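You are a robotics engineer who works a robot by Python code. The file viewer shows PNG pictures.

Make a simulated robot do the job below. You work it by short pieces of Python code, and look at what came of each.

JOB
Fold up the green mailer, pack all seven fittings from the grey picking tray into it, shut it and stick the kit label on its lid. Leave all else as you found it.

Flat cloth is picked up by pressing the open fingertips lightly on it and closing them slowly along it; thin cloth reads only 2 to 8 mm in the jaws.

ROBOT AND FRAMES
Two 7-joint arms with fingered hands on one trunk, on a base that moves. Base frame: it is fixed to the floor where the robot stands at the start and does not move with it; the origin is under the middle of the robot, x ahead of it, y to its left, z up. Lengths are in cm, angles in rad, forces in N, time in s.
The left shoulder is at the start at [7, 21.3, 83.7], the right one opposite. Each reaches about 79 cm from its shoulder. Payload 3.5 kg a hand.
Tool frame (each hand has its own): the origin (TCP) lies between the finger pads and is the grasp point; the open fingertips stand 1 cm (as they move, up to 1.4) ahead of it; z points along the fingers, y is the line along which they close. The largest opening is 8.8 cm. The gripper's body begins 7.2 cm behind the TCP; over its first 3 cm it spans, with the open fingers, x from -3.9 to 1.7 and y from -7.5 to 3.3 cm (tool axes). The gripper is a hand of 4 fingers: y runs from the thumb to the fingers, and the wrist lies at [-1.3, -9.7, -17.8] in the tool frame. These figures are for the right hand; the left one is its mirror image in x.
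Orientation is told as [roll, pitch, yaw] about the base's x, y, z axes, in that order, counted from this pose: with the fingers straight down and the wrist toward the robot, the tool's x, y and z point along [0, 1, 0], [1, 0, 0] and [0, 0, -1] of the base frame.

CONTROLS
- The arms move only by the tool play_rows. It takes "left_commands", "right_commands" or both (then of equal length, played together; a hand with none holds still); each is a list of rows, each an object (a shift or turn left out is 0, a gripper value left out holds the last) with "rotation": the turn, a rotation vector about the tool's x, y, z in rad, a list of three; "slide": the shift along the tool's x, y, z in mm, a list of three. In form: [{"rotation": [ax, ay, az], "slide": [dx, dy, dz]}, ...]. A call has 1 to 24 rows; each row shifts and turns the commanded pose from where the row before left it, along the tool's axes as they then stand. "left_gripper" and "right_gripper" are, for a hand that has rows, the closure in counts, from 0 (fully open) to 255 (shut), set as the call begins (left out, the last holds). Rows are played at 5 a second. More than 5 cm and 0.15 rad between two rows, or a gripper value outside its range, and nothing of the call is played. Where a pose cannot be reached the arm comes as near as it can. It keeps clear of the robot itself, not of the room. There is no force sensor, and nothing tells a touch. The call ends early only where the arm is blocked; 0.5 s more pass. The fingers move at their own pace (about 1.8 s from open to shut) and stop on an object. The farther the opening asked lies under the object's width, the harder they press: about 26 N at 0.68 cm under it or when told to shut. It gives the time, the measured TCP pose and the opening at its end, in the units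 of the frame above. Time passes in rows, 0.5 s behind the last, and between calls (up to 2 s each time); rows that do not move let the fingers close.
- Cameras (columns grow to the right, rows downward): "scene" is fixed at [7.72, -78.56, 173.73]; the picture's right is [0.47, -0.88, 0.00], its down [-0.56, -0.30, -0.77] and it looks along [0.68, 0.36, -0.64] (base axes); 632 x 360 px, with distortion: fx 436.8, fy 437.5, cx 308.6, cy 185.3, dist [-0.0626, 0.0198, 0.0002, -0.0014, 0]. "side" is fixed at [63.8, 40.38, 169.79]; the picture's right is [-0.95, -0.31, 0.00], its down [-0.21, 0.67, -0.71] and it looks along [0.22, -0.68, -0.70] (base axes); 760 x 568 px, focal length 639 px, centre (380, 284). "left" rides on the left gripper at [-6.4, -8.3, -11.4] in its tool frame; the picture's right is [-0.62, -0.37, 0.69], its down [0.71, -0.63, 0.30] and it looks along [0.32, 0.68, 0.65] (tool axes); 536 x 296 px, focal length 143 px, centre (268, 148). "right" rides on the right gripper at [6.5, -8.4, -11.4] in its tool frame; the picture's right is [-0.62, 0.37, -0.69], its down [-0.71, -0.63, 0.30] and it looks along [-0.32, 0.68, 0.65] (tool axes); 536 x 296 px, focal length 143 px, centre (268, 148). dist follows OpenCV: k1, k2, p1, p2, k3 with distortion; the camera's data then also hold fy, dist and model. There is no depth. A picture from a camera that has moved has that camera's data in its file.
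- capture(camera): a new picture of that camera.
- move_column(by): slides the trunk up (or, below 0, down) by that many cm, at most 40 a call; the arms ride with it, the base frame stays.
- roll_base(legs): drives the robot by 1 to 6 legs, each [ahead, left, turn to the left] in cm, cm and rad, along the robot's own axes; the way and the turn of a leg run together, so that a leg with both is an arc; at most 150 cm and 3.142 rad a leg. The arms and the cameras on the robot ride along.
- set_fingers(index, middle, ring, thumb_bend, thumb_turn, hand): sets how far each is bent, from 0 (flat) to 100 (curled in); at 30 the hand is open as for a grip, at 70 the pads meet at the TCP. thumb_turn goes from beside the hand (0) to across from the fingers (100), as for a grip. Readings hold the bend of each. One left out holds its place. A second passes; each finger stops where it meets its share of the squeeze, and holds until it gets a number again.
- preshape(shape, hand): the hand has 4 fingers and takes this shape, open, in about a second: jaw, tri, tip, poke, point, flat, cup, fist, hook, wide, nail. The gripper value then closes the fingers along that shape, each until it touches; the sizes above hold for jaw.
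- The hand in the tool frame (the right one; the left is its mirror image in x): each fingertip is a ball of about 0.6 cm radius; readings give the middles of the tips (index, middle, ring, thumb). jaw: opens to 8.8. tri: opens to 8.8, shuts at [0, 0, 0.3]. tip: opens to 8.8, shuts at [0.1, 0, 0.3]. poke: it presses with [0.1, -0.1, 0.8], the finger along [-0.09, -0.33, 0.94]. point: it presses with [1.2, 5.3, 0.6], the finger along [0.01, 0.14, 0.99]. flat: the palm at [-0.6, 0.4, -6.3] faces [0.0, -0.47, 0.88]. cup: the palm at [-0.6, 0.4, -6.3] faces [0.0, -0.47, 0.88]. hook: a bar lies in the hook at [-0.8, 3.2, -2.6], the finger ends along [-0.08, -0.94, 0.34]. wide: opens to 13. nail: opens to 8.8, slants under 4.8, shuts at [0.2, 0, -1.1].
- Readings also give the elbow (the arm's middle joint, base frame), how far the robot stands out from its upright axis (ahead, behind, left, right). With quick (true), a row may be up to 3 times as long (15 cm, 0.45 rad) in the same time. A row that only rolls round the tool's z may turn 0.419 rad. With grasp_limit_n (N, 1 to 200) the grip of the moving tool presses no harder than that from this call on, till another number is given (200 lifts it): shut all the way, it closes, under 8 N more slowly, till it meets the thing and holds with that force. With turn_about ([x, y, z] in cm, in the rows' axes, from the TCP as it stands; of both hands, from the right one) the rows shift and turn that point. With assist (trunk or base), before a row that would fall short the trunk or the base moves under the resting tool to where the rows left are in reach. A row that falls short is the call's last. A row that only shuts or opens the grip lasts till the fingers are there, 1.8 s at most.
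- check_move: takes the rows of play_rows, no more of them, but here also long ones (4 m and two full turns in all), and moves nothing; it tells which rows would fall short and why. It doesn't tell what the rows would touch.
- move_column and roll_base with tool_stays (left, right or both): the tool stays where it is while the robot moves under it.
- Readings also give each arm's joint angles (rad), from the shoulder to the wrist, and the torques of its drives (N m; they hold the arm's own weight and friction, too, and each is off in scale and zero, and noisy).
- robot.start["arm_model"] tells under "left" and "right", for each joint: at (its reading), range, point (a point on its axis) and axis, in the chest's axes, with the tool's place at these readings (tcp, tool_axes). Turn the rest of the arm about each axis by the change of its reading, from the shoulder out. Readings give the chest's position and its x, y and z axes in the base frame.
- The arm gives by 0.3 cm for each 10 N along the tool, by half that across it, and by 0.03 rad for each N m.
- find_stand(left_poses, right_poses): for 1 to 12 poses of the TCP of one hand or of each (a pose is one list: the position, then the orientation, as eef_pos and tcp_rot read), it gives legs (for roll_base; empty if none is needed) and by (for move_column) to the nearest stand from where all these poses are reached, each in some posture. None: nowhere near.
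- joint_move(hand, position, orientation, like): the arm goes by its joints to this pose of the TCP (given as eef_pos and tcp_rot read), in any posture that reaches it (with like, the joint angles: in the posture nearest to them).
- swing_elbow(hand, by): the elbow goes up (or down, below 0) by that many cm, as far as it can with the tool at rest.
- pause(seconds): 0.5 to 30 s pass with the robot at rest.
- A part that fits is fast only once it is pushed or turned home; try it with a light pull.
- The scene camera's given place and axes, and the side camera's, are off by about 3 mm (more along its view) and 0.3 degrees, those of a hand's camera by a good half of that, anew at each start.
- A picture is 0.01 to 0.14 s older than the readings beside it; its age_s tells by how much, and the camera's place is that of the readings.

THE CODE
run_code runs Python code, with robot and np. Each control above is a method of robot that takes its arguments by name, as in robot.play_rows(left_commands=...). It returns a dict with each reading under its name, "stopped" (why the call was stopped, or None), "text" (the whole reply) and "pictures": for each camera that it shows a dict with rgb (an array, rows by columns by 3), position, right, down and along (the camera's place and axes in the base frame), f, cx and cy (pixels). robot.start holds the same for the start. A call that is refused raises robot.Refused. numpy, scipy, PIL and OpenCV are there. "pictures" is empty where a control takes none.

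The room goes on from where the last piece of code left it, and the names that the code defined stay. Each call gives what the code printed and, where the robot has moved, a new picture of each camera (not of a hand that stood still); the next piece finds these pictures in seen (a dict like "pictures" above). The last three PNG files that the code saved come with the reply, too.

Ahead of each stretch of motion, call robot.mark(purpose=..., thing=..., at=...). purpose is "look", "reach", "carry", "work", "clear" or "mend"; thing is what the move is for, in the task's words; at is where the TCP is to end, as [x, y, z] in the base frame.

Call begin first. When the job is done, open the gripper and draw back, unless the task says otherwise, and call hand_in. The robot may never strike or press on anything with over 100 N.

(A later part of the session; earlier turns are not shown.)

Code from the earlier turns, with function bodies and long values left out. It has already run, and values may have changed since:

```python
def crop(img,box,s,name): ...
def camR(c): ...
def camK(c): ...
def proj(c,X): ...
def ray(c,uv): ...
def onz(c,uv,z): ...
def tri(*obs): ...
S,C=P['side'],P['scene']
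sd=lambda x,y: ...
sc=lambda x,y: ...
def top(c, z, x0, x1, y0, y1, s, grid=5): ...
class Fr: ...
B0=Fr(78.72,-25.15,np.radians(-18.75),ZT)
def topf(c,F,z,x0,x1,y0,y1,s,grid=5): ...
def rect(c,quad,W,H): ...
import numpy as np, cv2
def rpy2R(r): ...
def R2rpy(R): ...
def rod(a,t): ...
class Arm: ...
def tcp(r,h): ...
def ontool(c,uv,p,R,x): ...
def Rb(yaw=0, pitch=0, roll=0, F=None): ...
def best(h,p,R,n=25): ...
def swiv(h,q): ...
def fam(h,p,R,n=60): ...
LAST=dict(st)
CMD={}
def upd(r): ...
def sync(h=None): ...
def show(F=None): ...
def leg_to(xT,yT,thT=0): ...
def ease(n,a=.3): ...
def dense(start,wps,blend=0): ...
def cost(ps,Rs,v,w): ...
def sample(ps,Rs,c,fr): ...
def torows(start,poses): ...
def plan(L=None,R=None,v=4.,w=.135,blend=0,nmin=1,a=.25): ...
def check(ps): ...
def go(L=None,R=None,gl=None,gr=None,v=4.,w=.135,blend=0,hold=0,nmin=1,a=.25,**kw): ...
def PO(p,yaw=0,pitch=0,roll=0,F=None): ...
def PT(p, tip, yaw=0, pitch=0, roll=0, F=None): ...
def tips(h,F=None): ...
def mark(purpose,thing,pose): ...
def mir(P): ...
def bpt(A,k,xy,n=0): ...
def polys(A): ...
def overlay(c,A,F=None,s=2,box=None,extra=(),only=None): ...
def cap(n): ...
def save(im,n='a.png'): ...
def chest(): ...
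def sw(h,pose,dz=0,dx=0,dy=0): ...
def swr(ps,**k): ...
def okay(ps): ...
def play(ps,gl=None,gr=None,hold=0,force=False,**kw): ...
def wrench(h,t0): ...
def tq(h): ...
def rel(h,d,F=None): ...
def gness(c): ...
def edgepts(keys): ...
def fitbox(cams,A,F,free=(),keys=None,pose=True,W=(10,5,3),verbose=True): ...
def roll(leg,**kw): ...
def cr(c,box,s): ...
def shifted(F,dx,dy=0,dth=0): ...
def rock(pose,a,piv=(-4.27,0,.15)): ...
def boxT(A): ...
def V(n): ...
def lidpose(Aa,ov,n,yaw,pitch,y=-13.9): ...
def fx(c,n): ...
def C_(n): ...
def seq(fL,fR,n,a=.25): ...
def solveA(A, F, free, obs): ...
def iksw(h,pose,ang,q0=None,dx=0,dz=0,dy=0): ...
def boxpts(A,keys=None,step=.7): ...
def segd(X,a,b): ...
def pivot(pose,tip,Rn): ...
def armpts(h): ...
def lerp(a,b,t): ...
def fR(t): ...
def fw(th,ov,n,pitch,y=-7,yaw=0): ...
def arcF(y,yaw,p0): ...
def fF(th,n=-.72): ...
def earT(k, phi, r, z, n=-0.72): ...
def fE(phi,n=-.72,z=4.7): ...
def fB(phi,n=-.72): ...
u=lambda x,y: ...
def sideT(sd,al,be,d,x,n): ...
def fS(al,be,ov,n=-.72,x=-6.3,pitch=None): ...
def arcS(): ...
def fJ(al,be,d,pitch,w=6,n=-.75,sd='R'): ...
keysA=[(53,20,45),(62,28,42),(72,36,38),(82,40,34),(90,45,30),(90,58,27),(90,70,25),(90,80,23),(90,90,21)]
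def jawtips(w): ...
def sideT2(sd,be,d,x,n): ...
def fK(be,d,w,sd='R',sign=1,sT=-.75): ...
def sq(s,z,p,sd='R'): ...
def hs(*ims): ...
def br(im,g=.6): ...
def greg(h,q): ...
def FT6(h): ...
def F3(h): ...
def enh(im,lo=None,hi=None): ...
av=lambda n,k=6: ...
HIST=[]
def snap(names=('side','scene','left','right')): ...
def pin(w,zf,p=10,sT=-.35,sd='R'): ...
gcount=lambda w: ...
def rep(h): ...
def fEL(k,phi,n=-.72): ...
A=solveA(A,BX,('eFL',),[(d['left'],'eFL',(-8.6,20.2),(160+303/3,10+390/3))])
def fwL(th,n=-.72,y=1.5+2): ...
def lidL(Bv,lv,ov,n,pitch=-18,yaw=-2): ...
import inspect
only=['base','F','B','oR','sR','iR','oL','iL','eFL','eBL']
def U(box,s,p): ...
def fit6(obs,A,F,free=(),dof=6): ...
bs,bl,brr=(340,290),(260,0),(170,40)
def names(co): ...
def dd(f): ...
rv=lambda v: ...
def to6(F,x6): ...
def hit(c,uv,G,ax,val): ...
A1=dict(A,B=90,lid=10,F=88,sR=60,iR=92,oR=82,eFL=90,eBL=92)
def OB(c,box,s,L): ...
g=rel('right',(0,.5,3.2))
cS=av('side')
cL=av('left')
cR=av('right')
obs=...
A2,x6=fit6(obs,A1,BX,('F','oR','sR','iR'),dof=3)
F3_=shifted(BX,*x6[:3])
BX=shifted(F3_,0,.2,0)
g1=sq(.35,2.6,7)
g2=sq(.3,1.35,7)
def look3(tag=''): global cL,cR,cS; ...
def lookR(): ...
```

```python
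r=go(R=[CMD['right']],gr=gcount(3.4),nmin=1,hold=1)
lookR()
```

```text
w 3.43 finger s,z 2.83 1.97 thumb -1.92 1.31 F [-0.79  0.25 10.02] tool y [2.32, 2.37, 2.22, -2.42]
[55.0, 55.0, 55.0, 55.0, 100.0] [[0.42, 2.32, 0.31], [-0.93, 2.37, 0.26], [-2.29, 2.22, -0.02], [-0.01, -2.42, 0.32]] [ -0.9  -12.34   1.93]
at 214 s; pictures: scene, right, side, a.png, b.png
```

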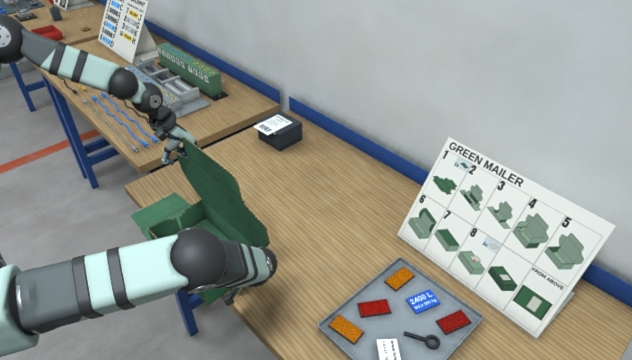

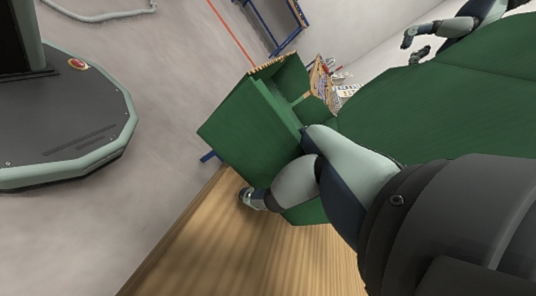

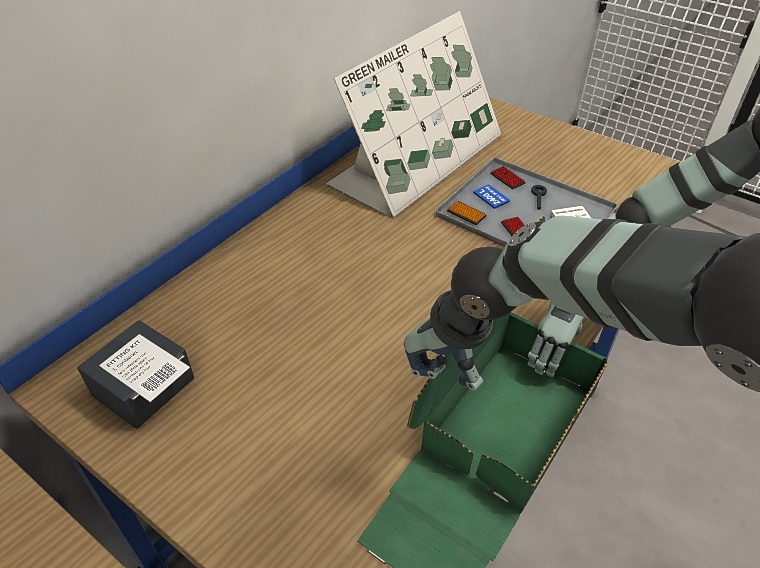

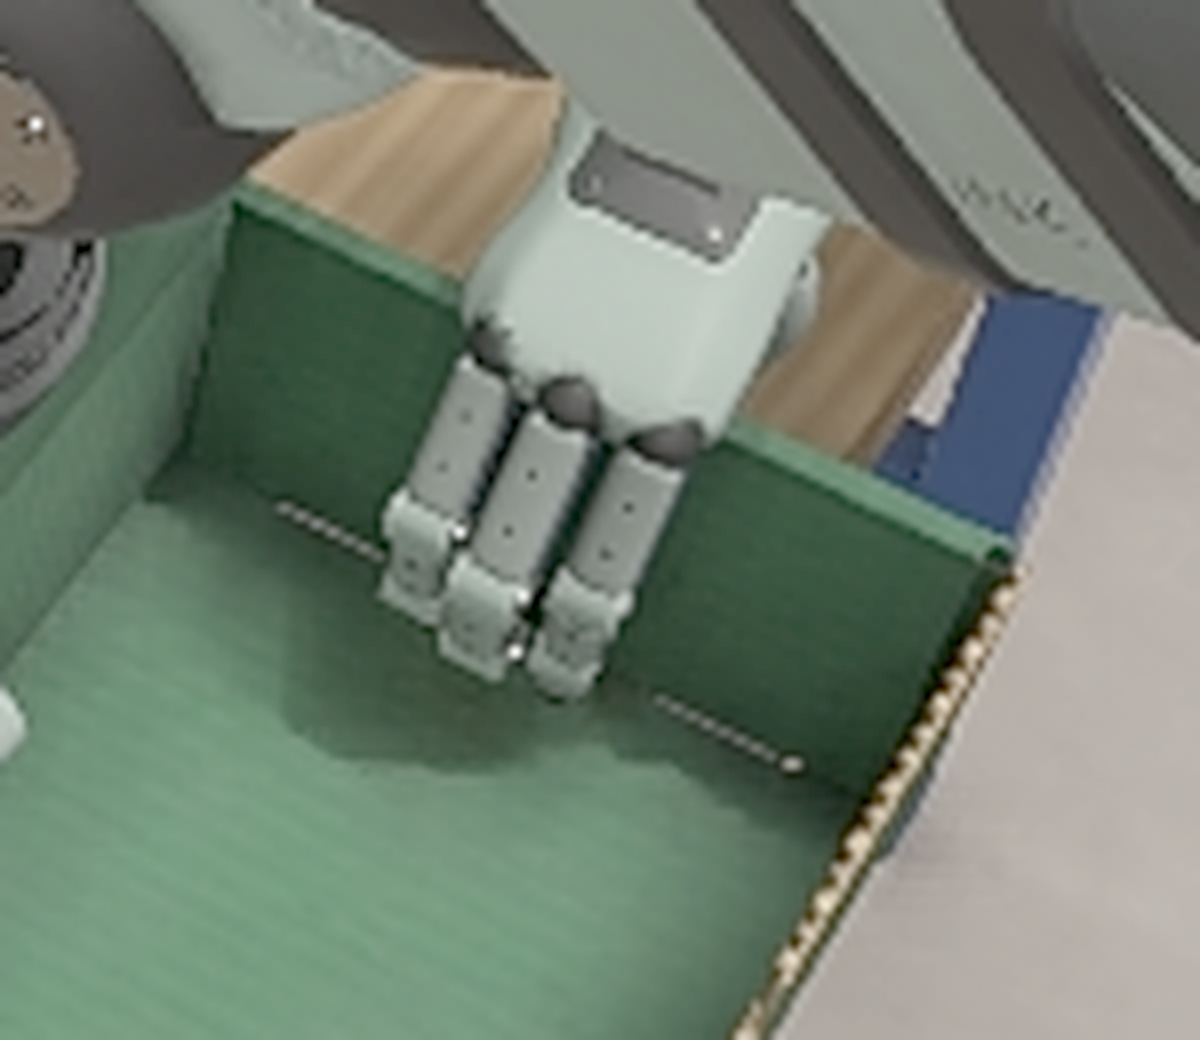

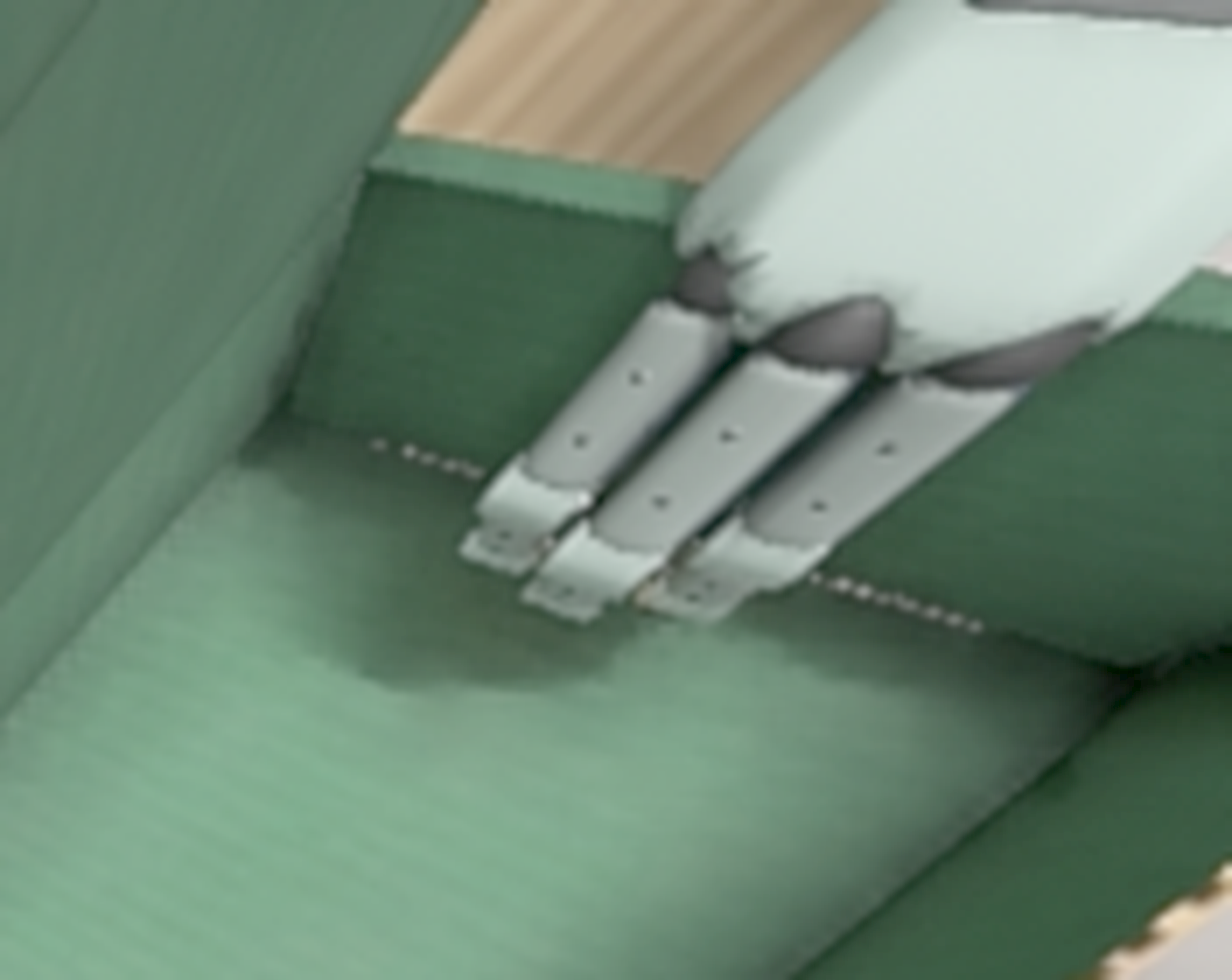

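```python
g=rel('right',(0,0,-.75))
mark('work','green mailer: right inner wall',g)
r=go(R=[g],v=.4,nmin=2,hold=1)
lookR()
```

```text
w 3.46 finger s,z 2.96 1.44 thumb -1.77 0.86 F [-1.82  1.72 15.64] tool y [2.32, 2.37, 2.22, -2.4]
[55.0, 55.0, 55.0, 55.0, 100.0] [[0.42, 2.32, 0.31], [-0.93, 2.37, 0.26], [-2.29, 2.22, -0.02], [0.11, -2.4, 0.25]] [ -0.91 -12.2    1.4 ]
at 215 s; pictures: scene, right, side, a.png, b.png
```

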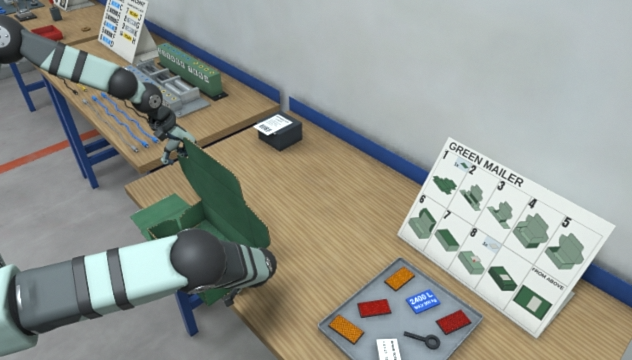

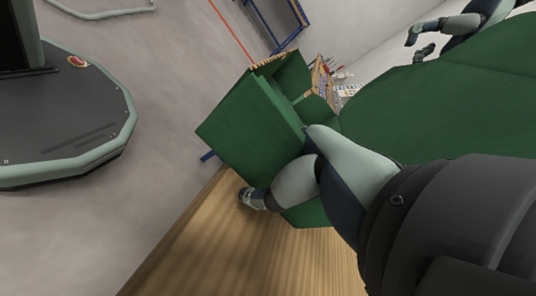

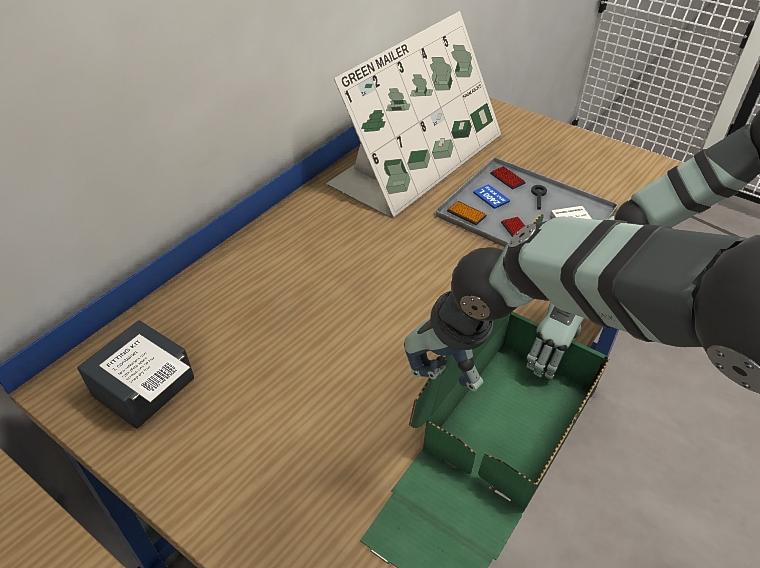

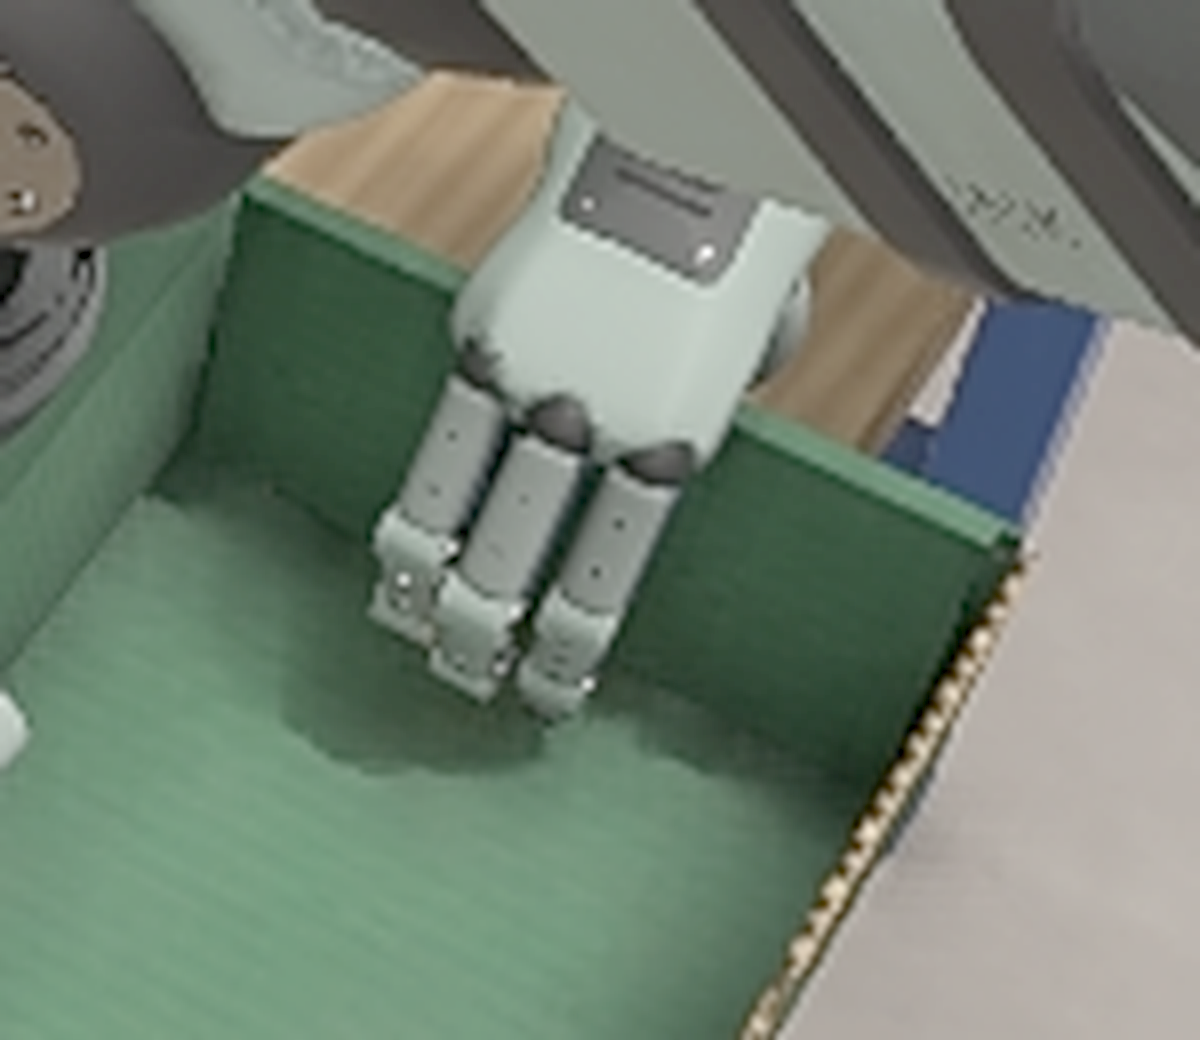

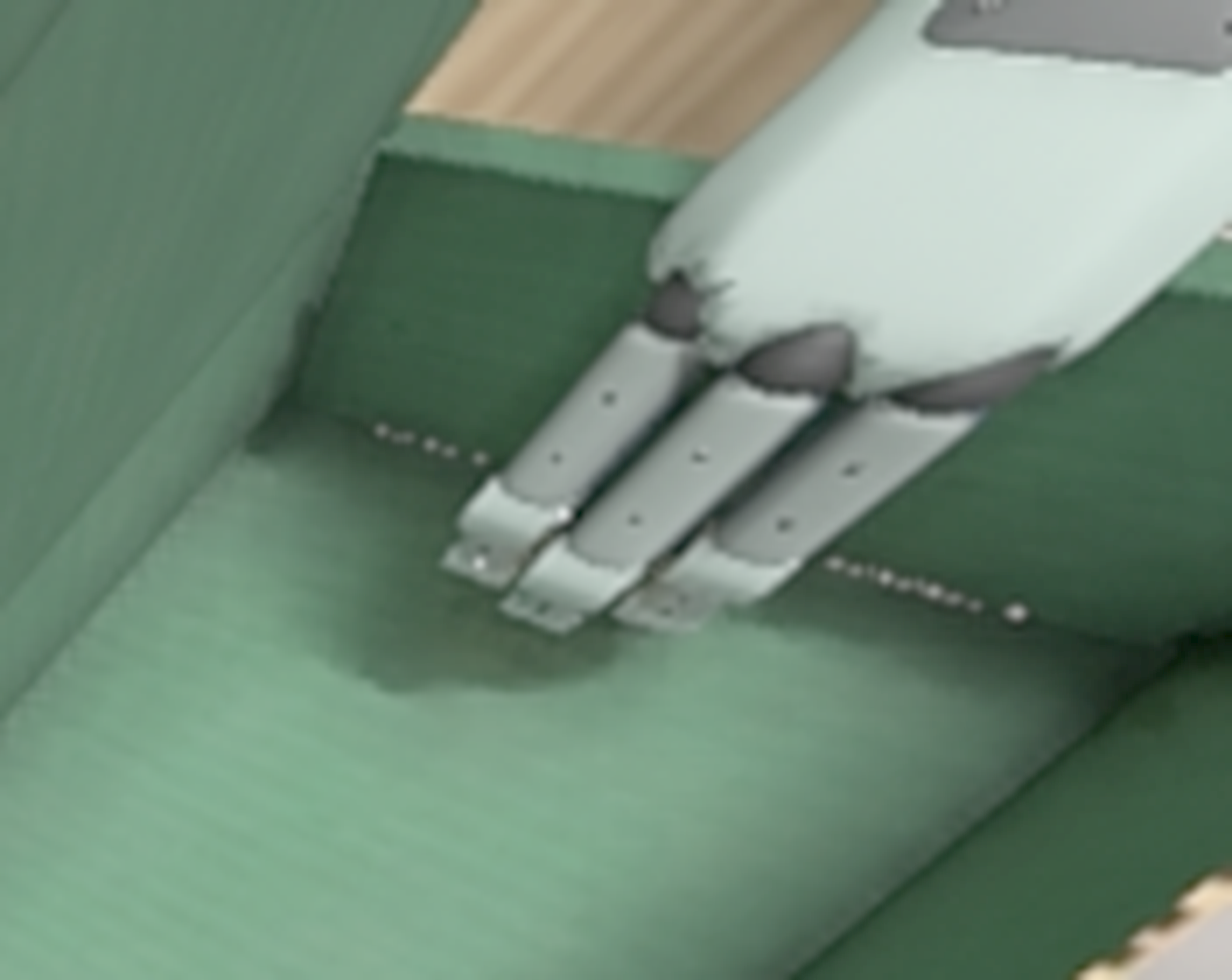

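```python
g=rel('right',(0,-.15,2.4))
mark('clear','green mailer: right inner wall',g)
r=go(R=[g],v=.5,nmin=4)
lookR()
```

```text
w 3.46 finger s,z 2.53 3.13 thumb -2.18 2.52 F [-0.06  1.72 -1.03] tool y [2.32, 2.37, 2.22, -2.39]
[55.0, 55.0, 55.0, 54.0, 100.0] [[0.42, 2.32, 0.31], [-0.93, 2.37, 0.26], [-2.29, 2.22, -0.02], [-0.02, -2.39, 0.31]] [ -0.96 -12.63   3.11]
at 216 s; pictures: scene, right, side, a.png, b.png
```

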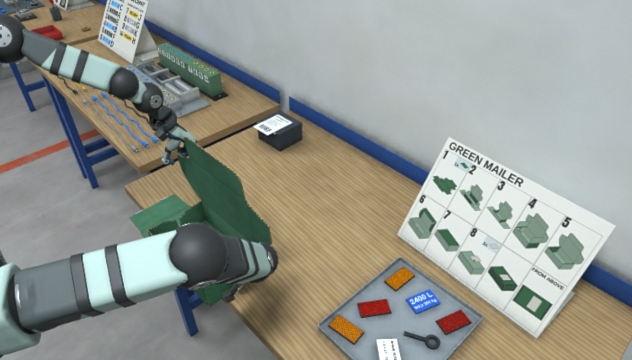

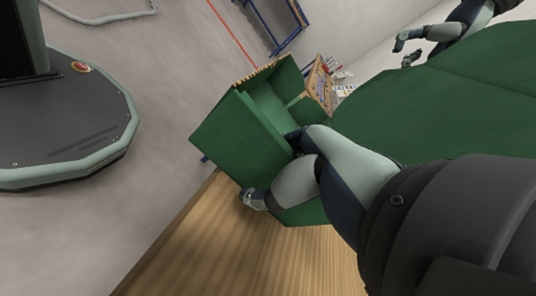

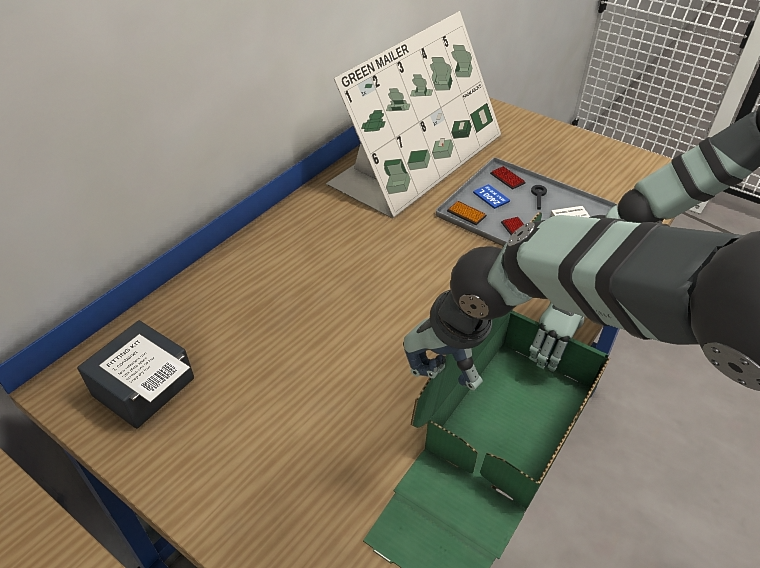

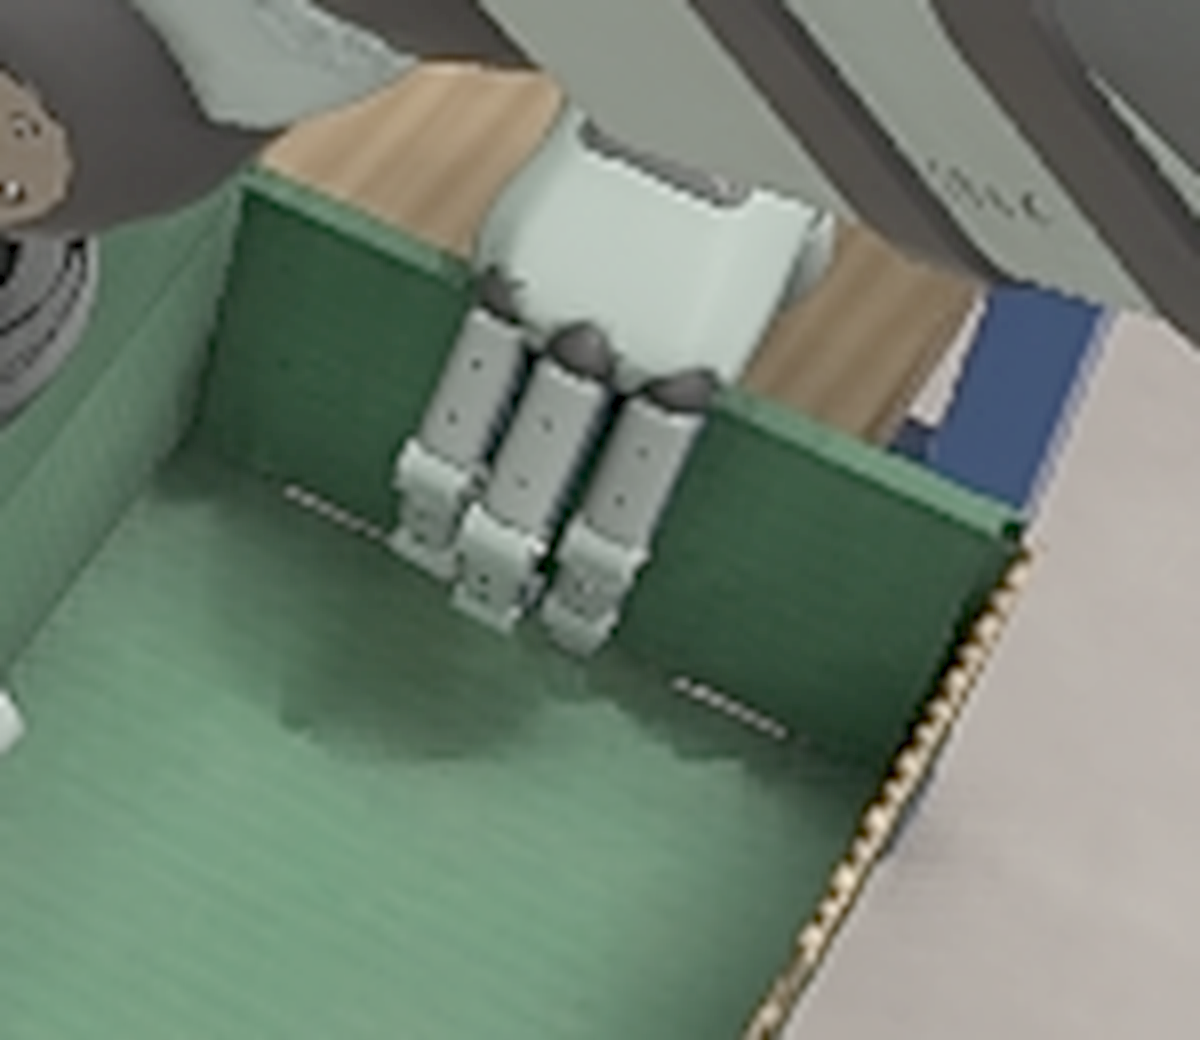

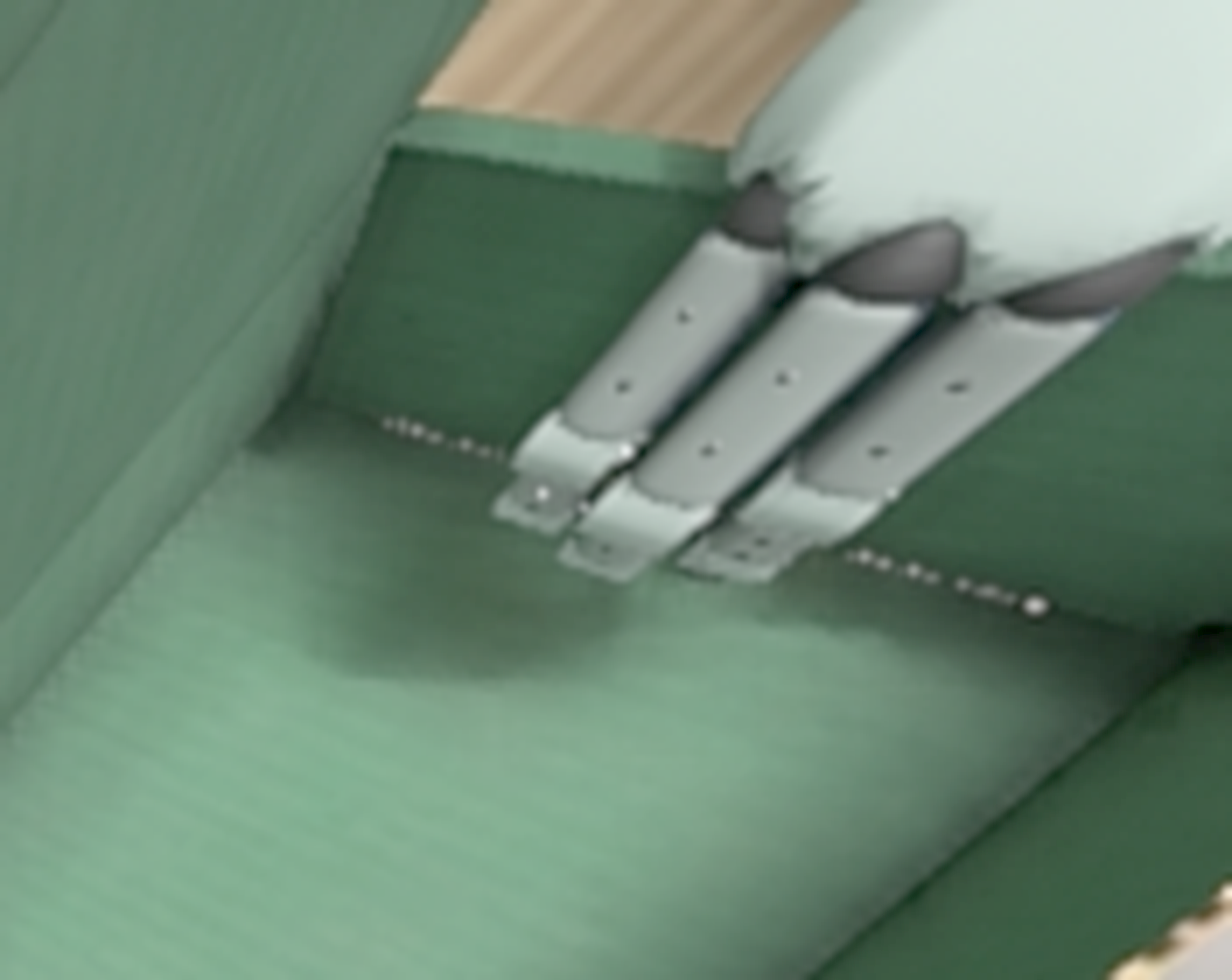

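```python
A.update(sR=90,iR=90,oR=89,F=87.5,B=88,lid=10,eFL=90,eBL=92,eFR=90,eBR=90)
save(br(overlay(cS,A,BX,4,(340,290,640,568),only=only)),'a.png')
save(br(overlay(cL,A,BX,4.5,(260,0,536,280),only=only)),'b.png')
save(br(overlay(cR,A,BX,6,(170,40,360,240),only=only)),'c.png')
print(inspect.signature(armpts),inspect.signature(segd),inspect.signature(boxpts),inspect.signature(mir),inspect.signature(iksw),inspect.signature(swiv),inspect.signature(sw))
print(keysA if len(str(keysA))<800 else len(keysA))
```

```text
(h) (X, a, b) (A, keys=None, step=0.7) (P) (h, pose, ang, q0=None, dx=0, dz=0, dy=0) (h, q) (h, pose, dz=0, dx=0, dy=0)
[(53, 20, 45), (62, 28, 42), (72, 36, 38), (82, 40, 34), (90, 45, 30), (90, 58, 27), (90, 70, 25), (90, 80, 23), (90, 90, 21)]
at 216 s; pictures: a.png, b.png, c.png
```

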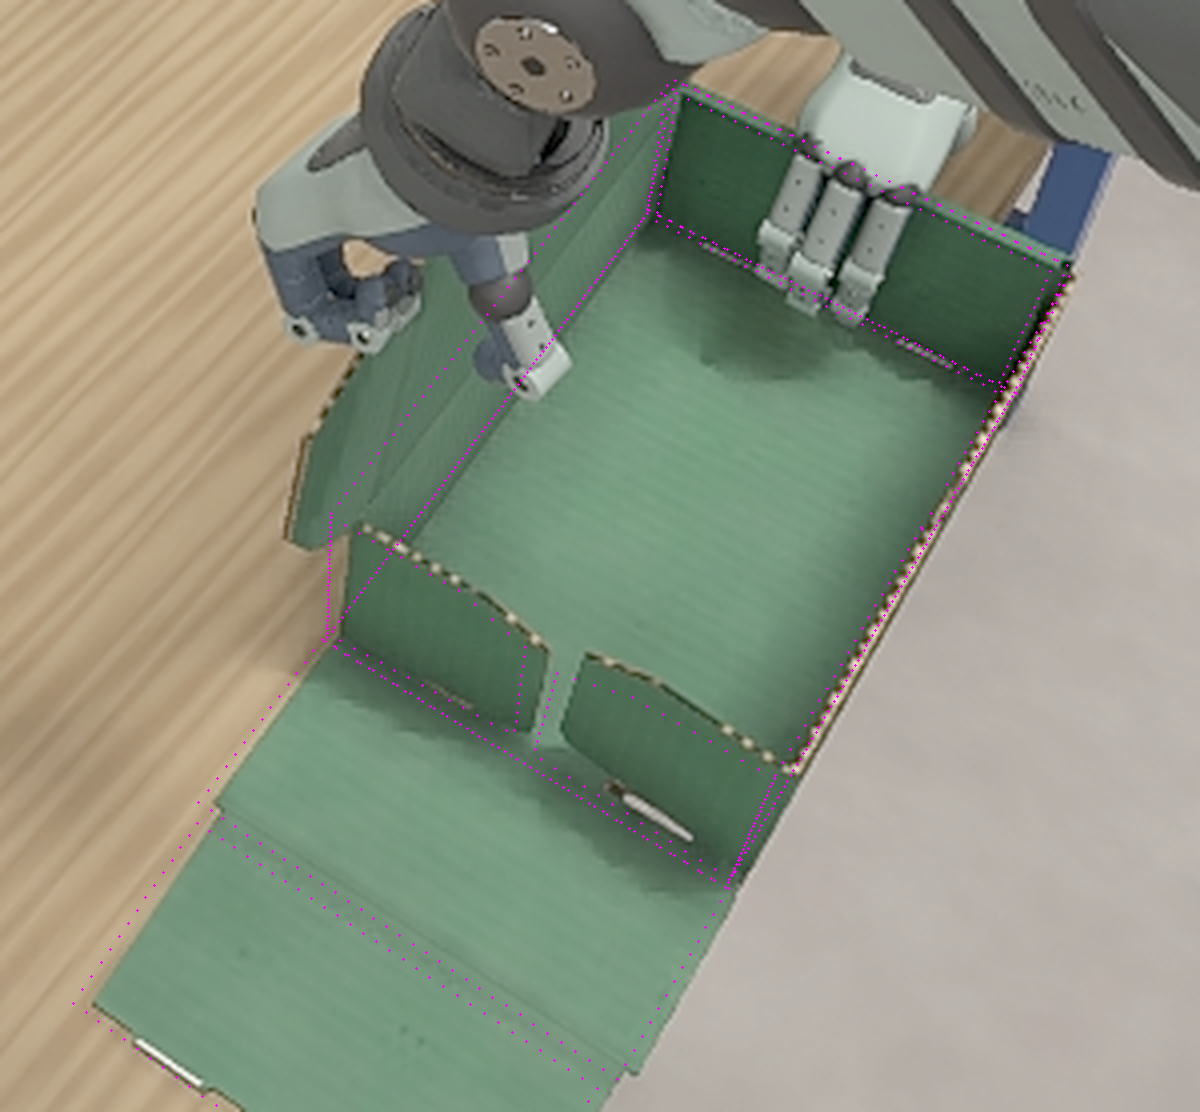

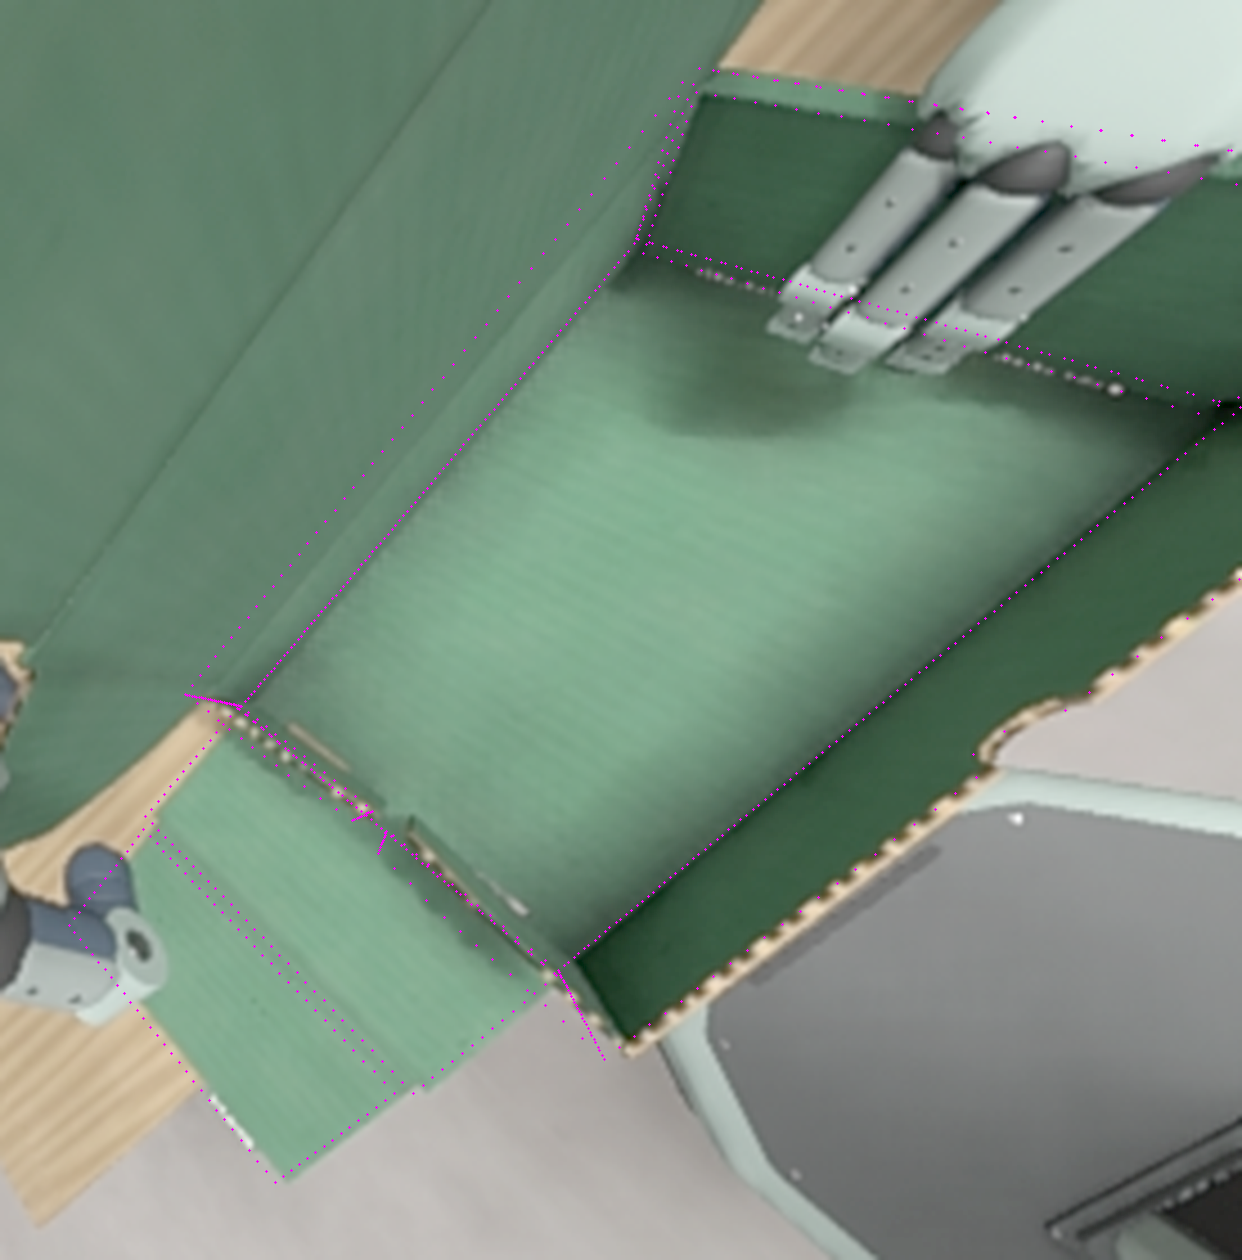

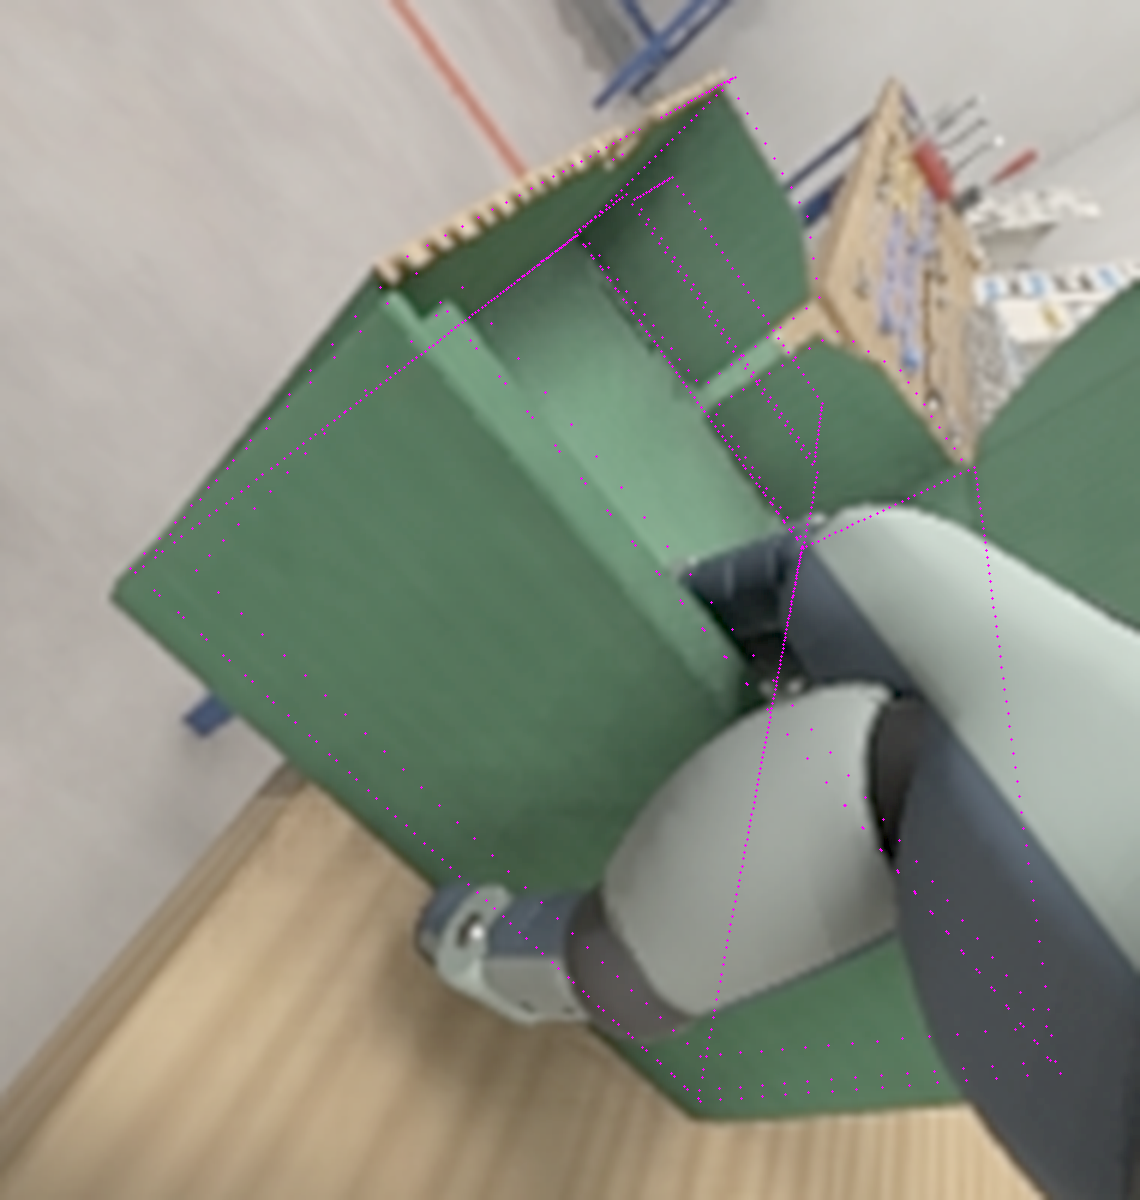

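```python
obs=OB(cS,bs,4,[('F',(-16.03,-12.58),(1072,278)),('F',(-16.03,12.58),(797,771)),('oL',(8.3,20.75),(214,803)),('oL',(-8.3,20.75),(637,1076)),('iL',(7.6,29.03),(92,1003)),('base',(-8.2,12.78),(737,892)),('B',(16.05,12.58),(352,530))])
obs+=OB(cR,brr,6,[('base',(-8.3,-12.85),(110,597)),('base',(8.3,-12.85),(697,1120)),('F',(-16.03,-12.58),(378,268)),('F',(-16.03,12.58),(722,78)),('oR',(-8.3,-20.75),(385,292)),('B',(16.05,12.58),(972,462))])
obs+=OB(cL,bl,4.5,[('F',(-16.03,12.58),(630,1052)),('oL',(-8.3,20.75),(428,1092)),('iL',(-7.6,29.03),(287,1181)),('oL',(8.3,20.75),(150,820)),('base',(-8.1,12.5),(575,960))])
A2,x6=fit6(obs,A,BX,('F','oR','B'),dof=4)
BX=shifted(BX,*x6[:3]); print(B0.l(BX.w([0,0,0])),np.degrees(BX.th-B0.th))
def MI(g,F=None):
    F=F or BX; M=np.diag([1,-1,1.]); return F.w(M@F.l(g[0])),F.R@M@F.R.T@g[1]@np.diag([-1,1,1.])
fSL=lambda *a,**k:MI(fS(*a,**k))
for nm,g in[('L now',CMD['left']),('lidL',lidL(91,11,1.4,-.72)),('rel',lidL(84,4,1.4,-1.0)),('up',lidL(84,4,-2.5,-1.0)),('S0',fSL(0,0,-1.9,-.9)),('S1',fSL(0,0,.85,-.9))]:
    print(nm,BX.l(g[0]),np.degrees(R2rpy(BX.R.T@g[1])).round(1))
print(tips('left',BX)); print('table edge in box frame at y=29:',BX.l(B0.w([-22,29,0])),BX.l(B0.w([-22,0,0])))
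```

```text
dx,dy,dth,dz,ry,rx [-0.12 -0.4   0.62 -0.15] {'F': np.float64(86.9), 'oR': np.float64(88.5), 'B': np.float64(91.1)}
res [ 0.7 -1.5 -1.4  0.2 -0.5  0.2 -0.9 -0.2 -0.6  0.5  0.4 -2.4  0.  -2.7 -1.  -1.1 -0.7 -0.3 -0.3  0.4  0.2 -0.9  0.4  0.8 -1.4 -0.5 -0.3  1.2  0.3  0.2  0.7
  0.8  1.  -0.7 -0.5  0.8]
[-18.61  -0.02   0.  ] 1.6470510998479724
L now [ 5.38 14.17 20.83] [-0.  18.  -6.6]
lidL [ 3.24 14.08 20.83] [-0. 18. -2.]
rel [ 7.68 14.08 20.88] [-0. 18. -2.]
up [ 7.81 14.08 24.78] [-0. 18. -2.]
S0 [-6.2  28.12 -0.8 ] [ -0. -23. -90.]
S1 [-6.2  25.37 -0.8 ] [ -0. -23. -90.]
[[ 8.02 13.56 21.14]
 [ 6.31 14.52 24.68]
 [ 6.39 15.91 25.51]
 [ 3.11 14.06 22.69]]
table edge in box frame at y=29: [-2.55 29.1   0.  ] [-3.39  0.11  0.  ]
at 216 s; pictures: none, as the robot has not moved
```

```python
A.update(B=90,lid=4,F=87.5)
S0=fSL(0,0,-1.9,-.9)
pre=(S0[0]+[0,0,4.5],S0[1])
Lw=[rel('left',(.7,.3,4.3)),PO((1,23,23),-35,0),PO((-6,28.1,11),-85,21),pre]
Rw=[PO((-.8,-12.3,10.2),90,3),PO((-.5,-5,10.6),90,-2.5),PO((-.5,-3.2,6.5),90,-2.5)]
ps=plan(Lw,Rw,v=4,blend=3); print(len(ps['left']),okay(ps)); print(swr(ps))
for a,b in zip(ps['left'],ps['right']): print(BX.l(a[0]).round(1),BX.l(b[0]).round(1))
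```

```text
18 (True, 'every row is in reach')
{'left': (np.float64(37.7), np.float64(50.1)), 'right': (np.float64(46.2), np.float64(48.9))}
[ 5.5 14.2 21.7] [ -0.9 -12.2   3.3]
[ 5.7 14.5 23.4] [ -0.9 -12.2   3.8]
[ 5.5 15.4 24.7] [ -0.9 -12.2   4.6]
[ 4.6 17.  24.5] [ -0.9 -12.3   5.7]
[ 3.5 18.9 24. ] [ -0.9 -12.3   6.9]
[ 2.3 20.8 23.6] [ -0.8 -12.2   8. ]
[ 1.2 22.5 22.9] [ -0.8 -11.8   9.1]
[ 0.2 23.6 21.6] [ -0.7 -10.9   9.9]
[-0.7 24.3 20. ] [-0.7 -9.8 10.3]
[-1.7 25.  18.3] [-0.6 -8.6 10.4]
[-2.7 25.7 16.7] [-0.6 -7.5 10.4]
[-3.6 26.4 15. ] [-0.6 -6.3 10.2]
[-4.6 27.1 13.4] [-0.5 -5.2  9.7]
[-5.5 27.7 11.6] [-0.5 -4.4  8.9]
[-6.  28.1  8.9] [-0.5 -3.9  8. ]
[-6.1 28.1  6.3] [-0.5 -3.5  7.2]
[-6.2 28.1  4.6] [-0.5 -3.3  6.8]
[-6.2 28.1  3.7] [-0.5 -3.2  6.5]
at 216 s; pictures: scene, side
```

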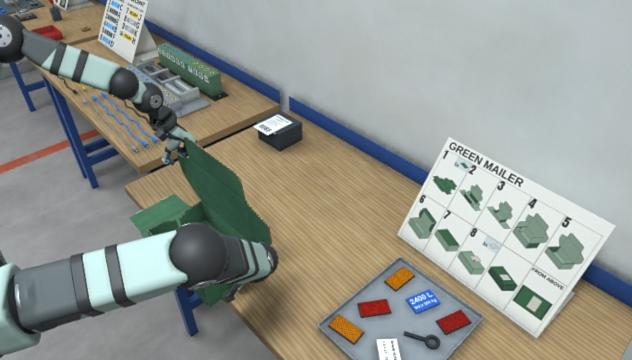

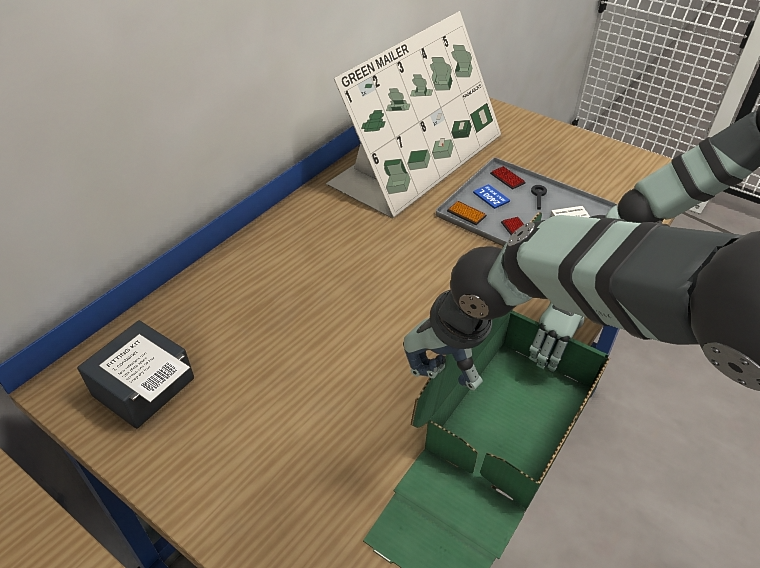

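```python
Rw=[PO((-1.1,-12.3,10.4),90,3),PO((-1,-5,10.6),90,-2.5),PO((-.9,-3.2,6.0),90,-2.5)]
ps=plan(Lw,Rw,v=4,blend=3)
mark('reach','green mailer: left side flap',pre)
r=play(ps)
upd(robot.preshape(shape='wide',hand='right'))
show(BX); print(tips('right',BX)); print(tips('left',BX))
look3()
save(br(overlay(cS,A,BX,4,(340,290,640,568),only=only)),'a.png')
save(br(overlay(cL,A,BX,2.5,(0,0,536,296),only=only)),'b.png')
save(br(overlay(cR,A,BX,2.5,(0,0,536,296),only=only)),'c.png')
```

```text
l [-6.31 28.05  3.43] rpy [  0.2 -23.2 -89.5] w 3.99  err [-0.11 -0.07 -0.27] [-0.2 -0.2  0.6] q [ 1.61  0.9   0.39  1.3  -0.59 -0.98 -1.88]
r [-0.95 -3.12  6.14] rpy [-0.1  2.9 90. ] w 12.71  err [-0.05  0.08  0.14] [-0.4 -0.1 -0. ] q [ 1.85  0.2   0.52  1.47 -0.05 -0.45 -1.59]
 base [-69.78  -0.34] 0.9 chest 40.3 stopped None t 221.9
[[ -1.37   3.77   6.94]
 [ -0.04   3.5    6.61]
 [  1.38   3.61   7.05]
 [ -0.87 -10.1    7.69]]
[[-6.4  26.17  5.5 ]
 [-5.66 29.87  6.97]
 [-4.28 30.48  7.55]
 [-6.48 30.9   3.41]]
at 222 s; pictures: scene, right, left, side, a.png, b.png, c.png
```

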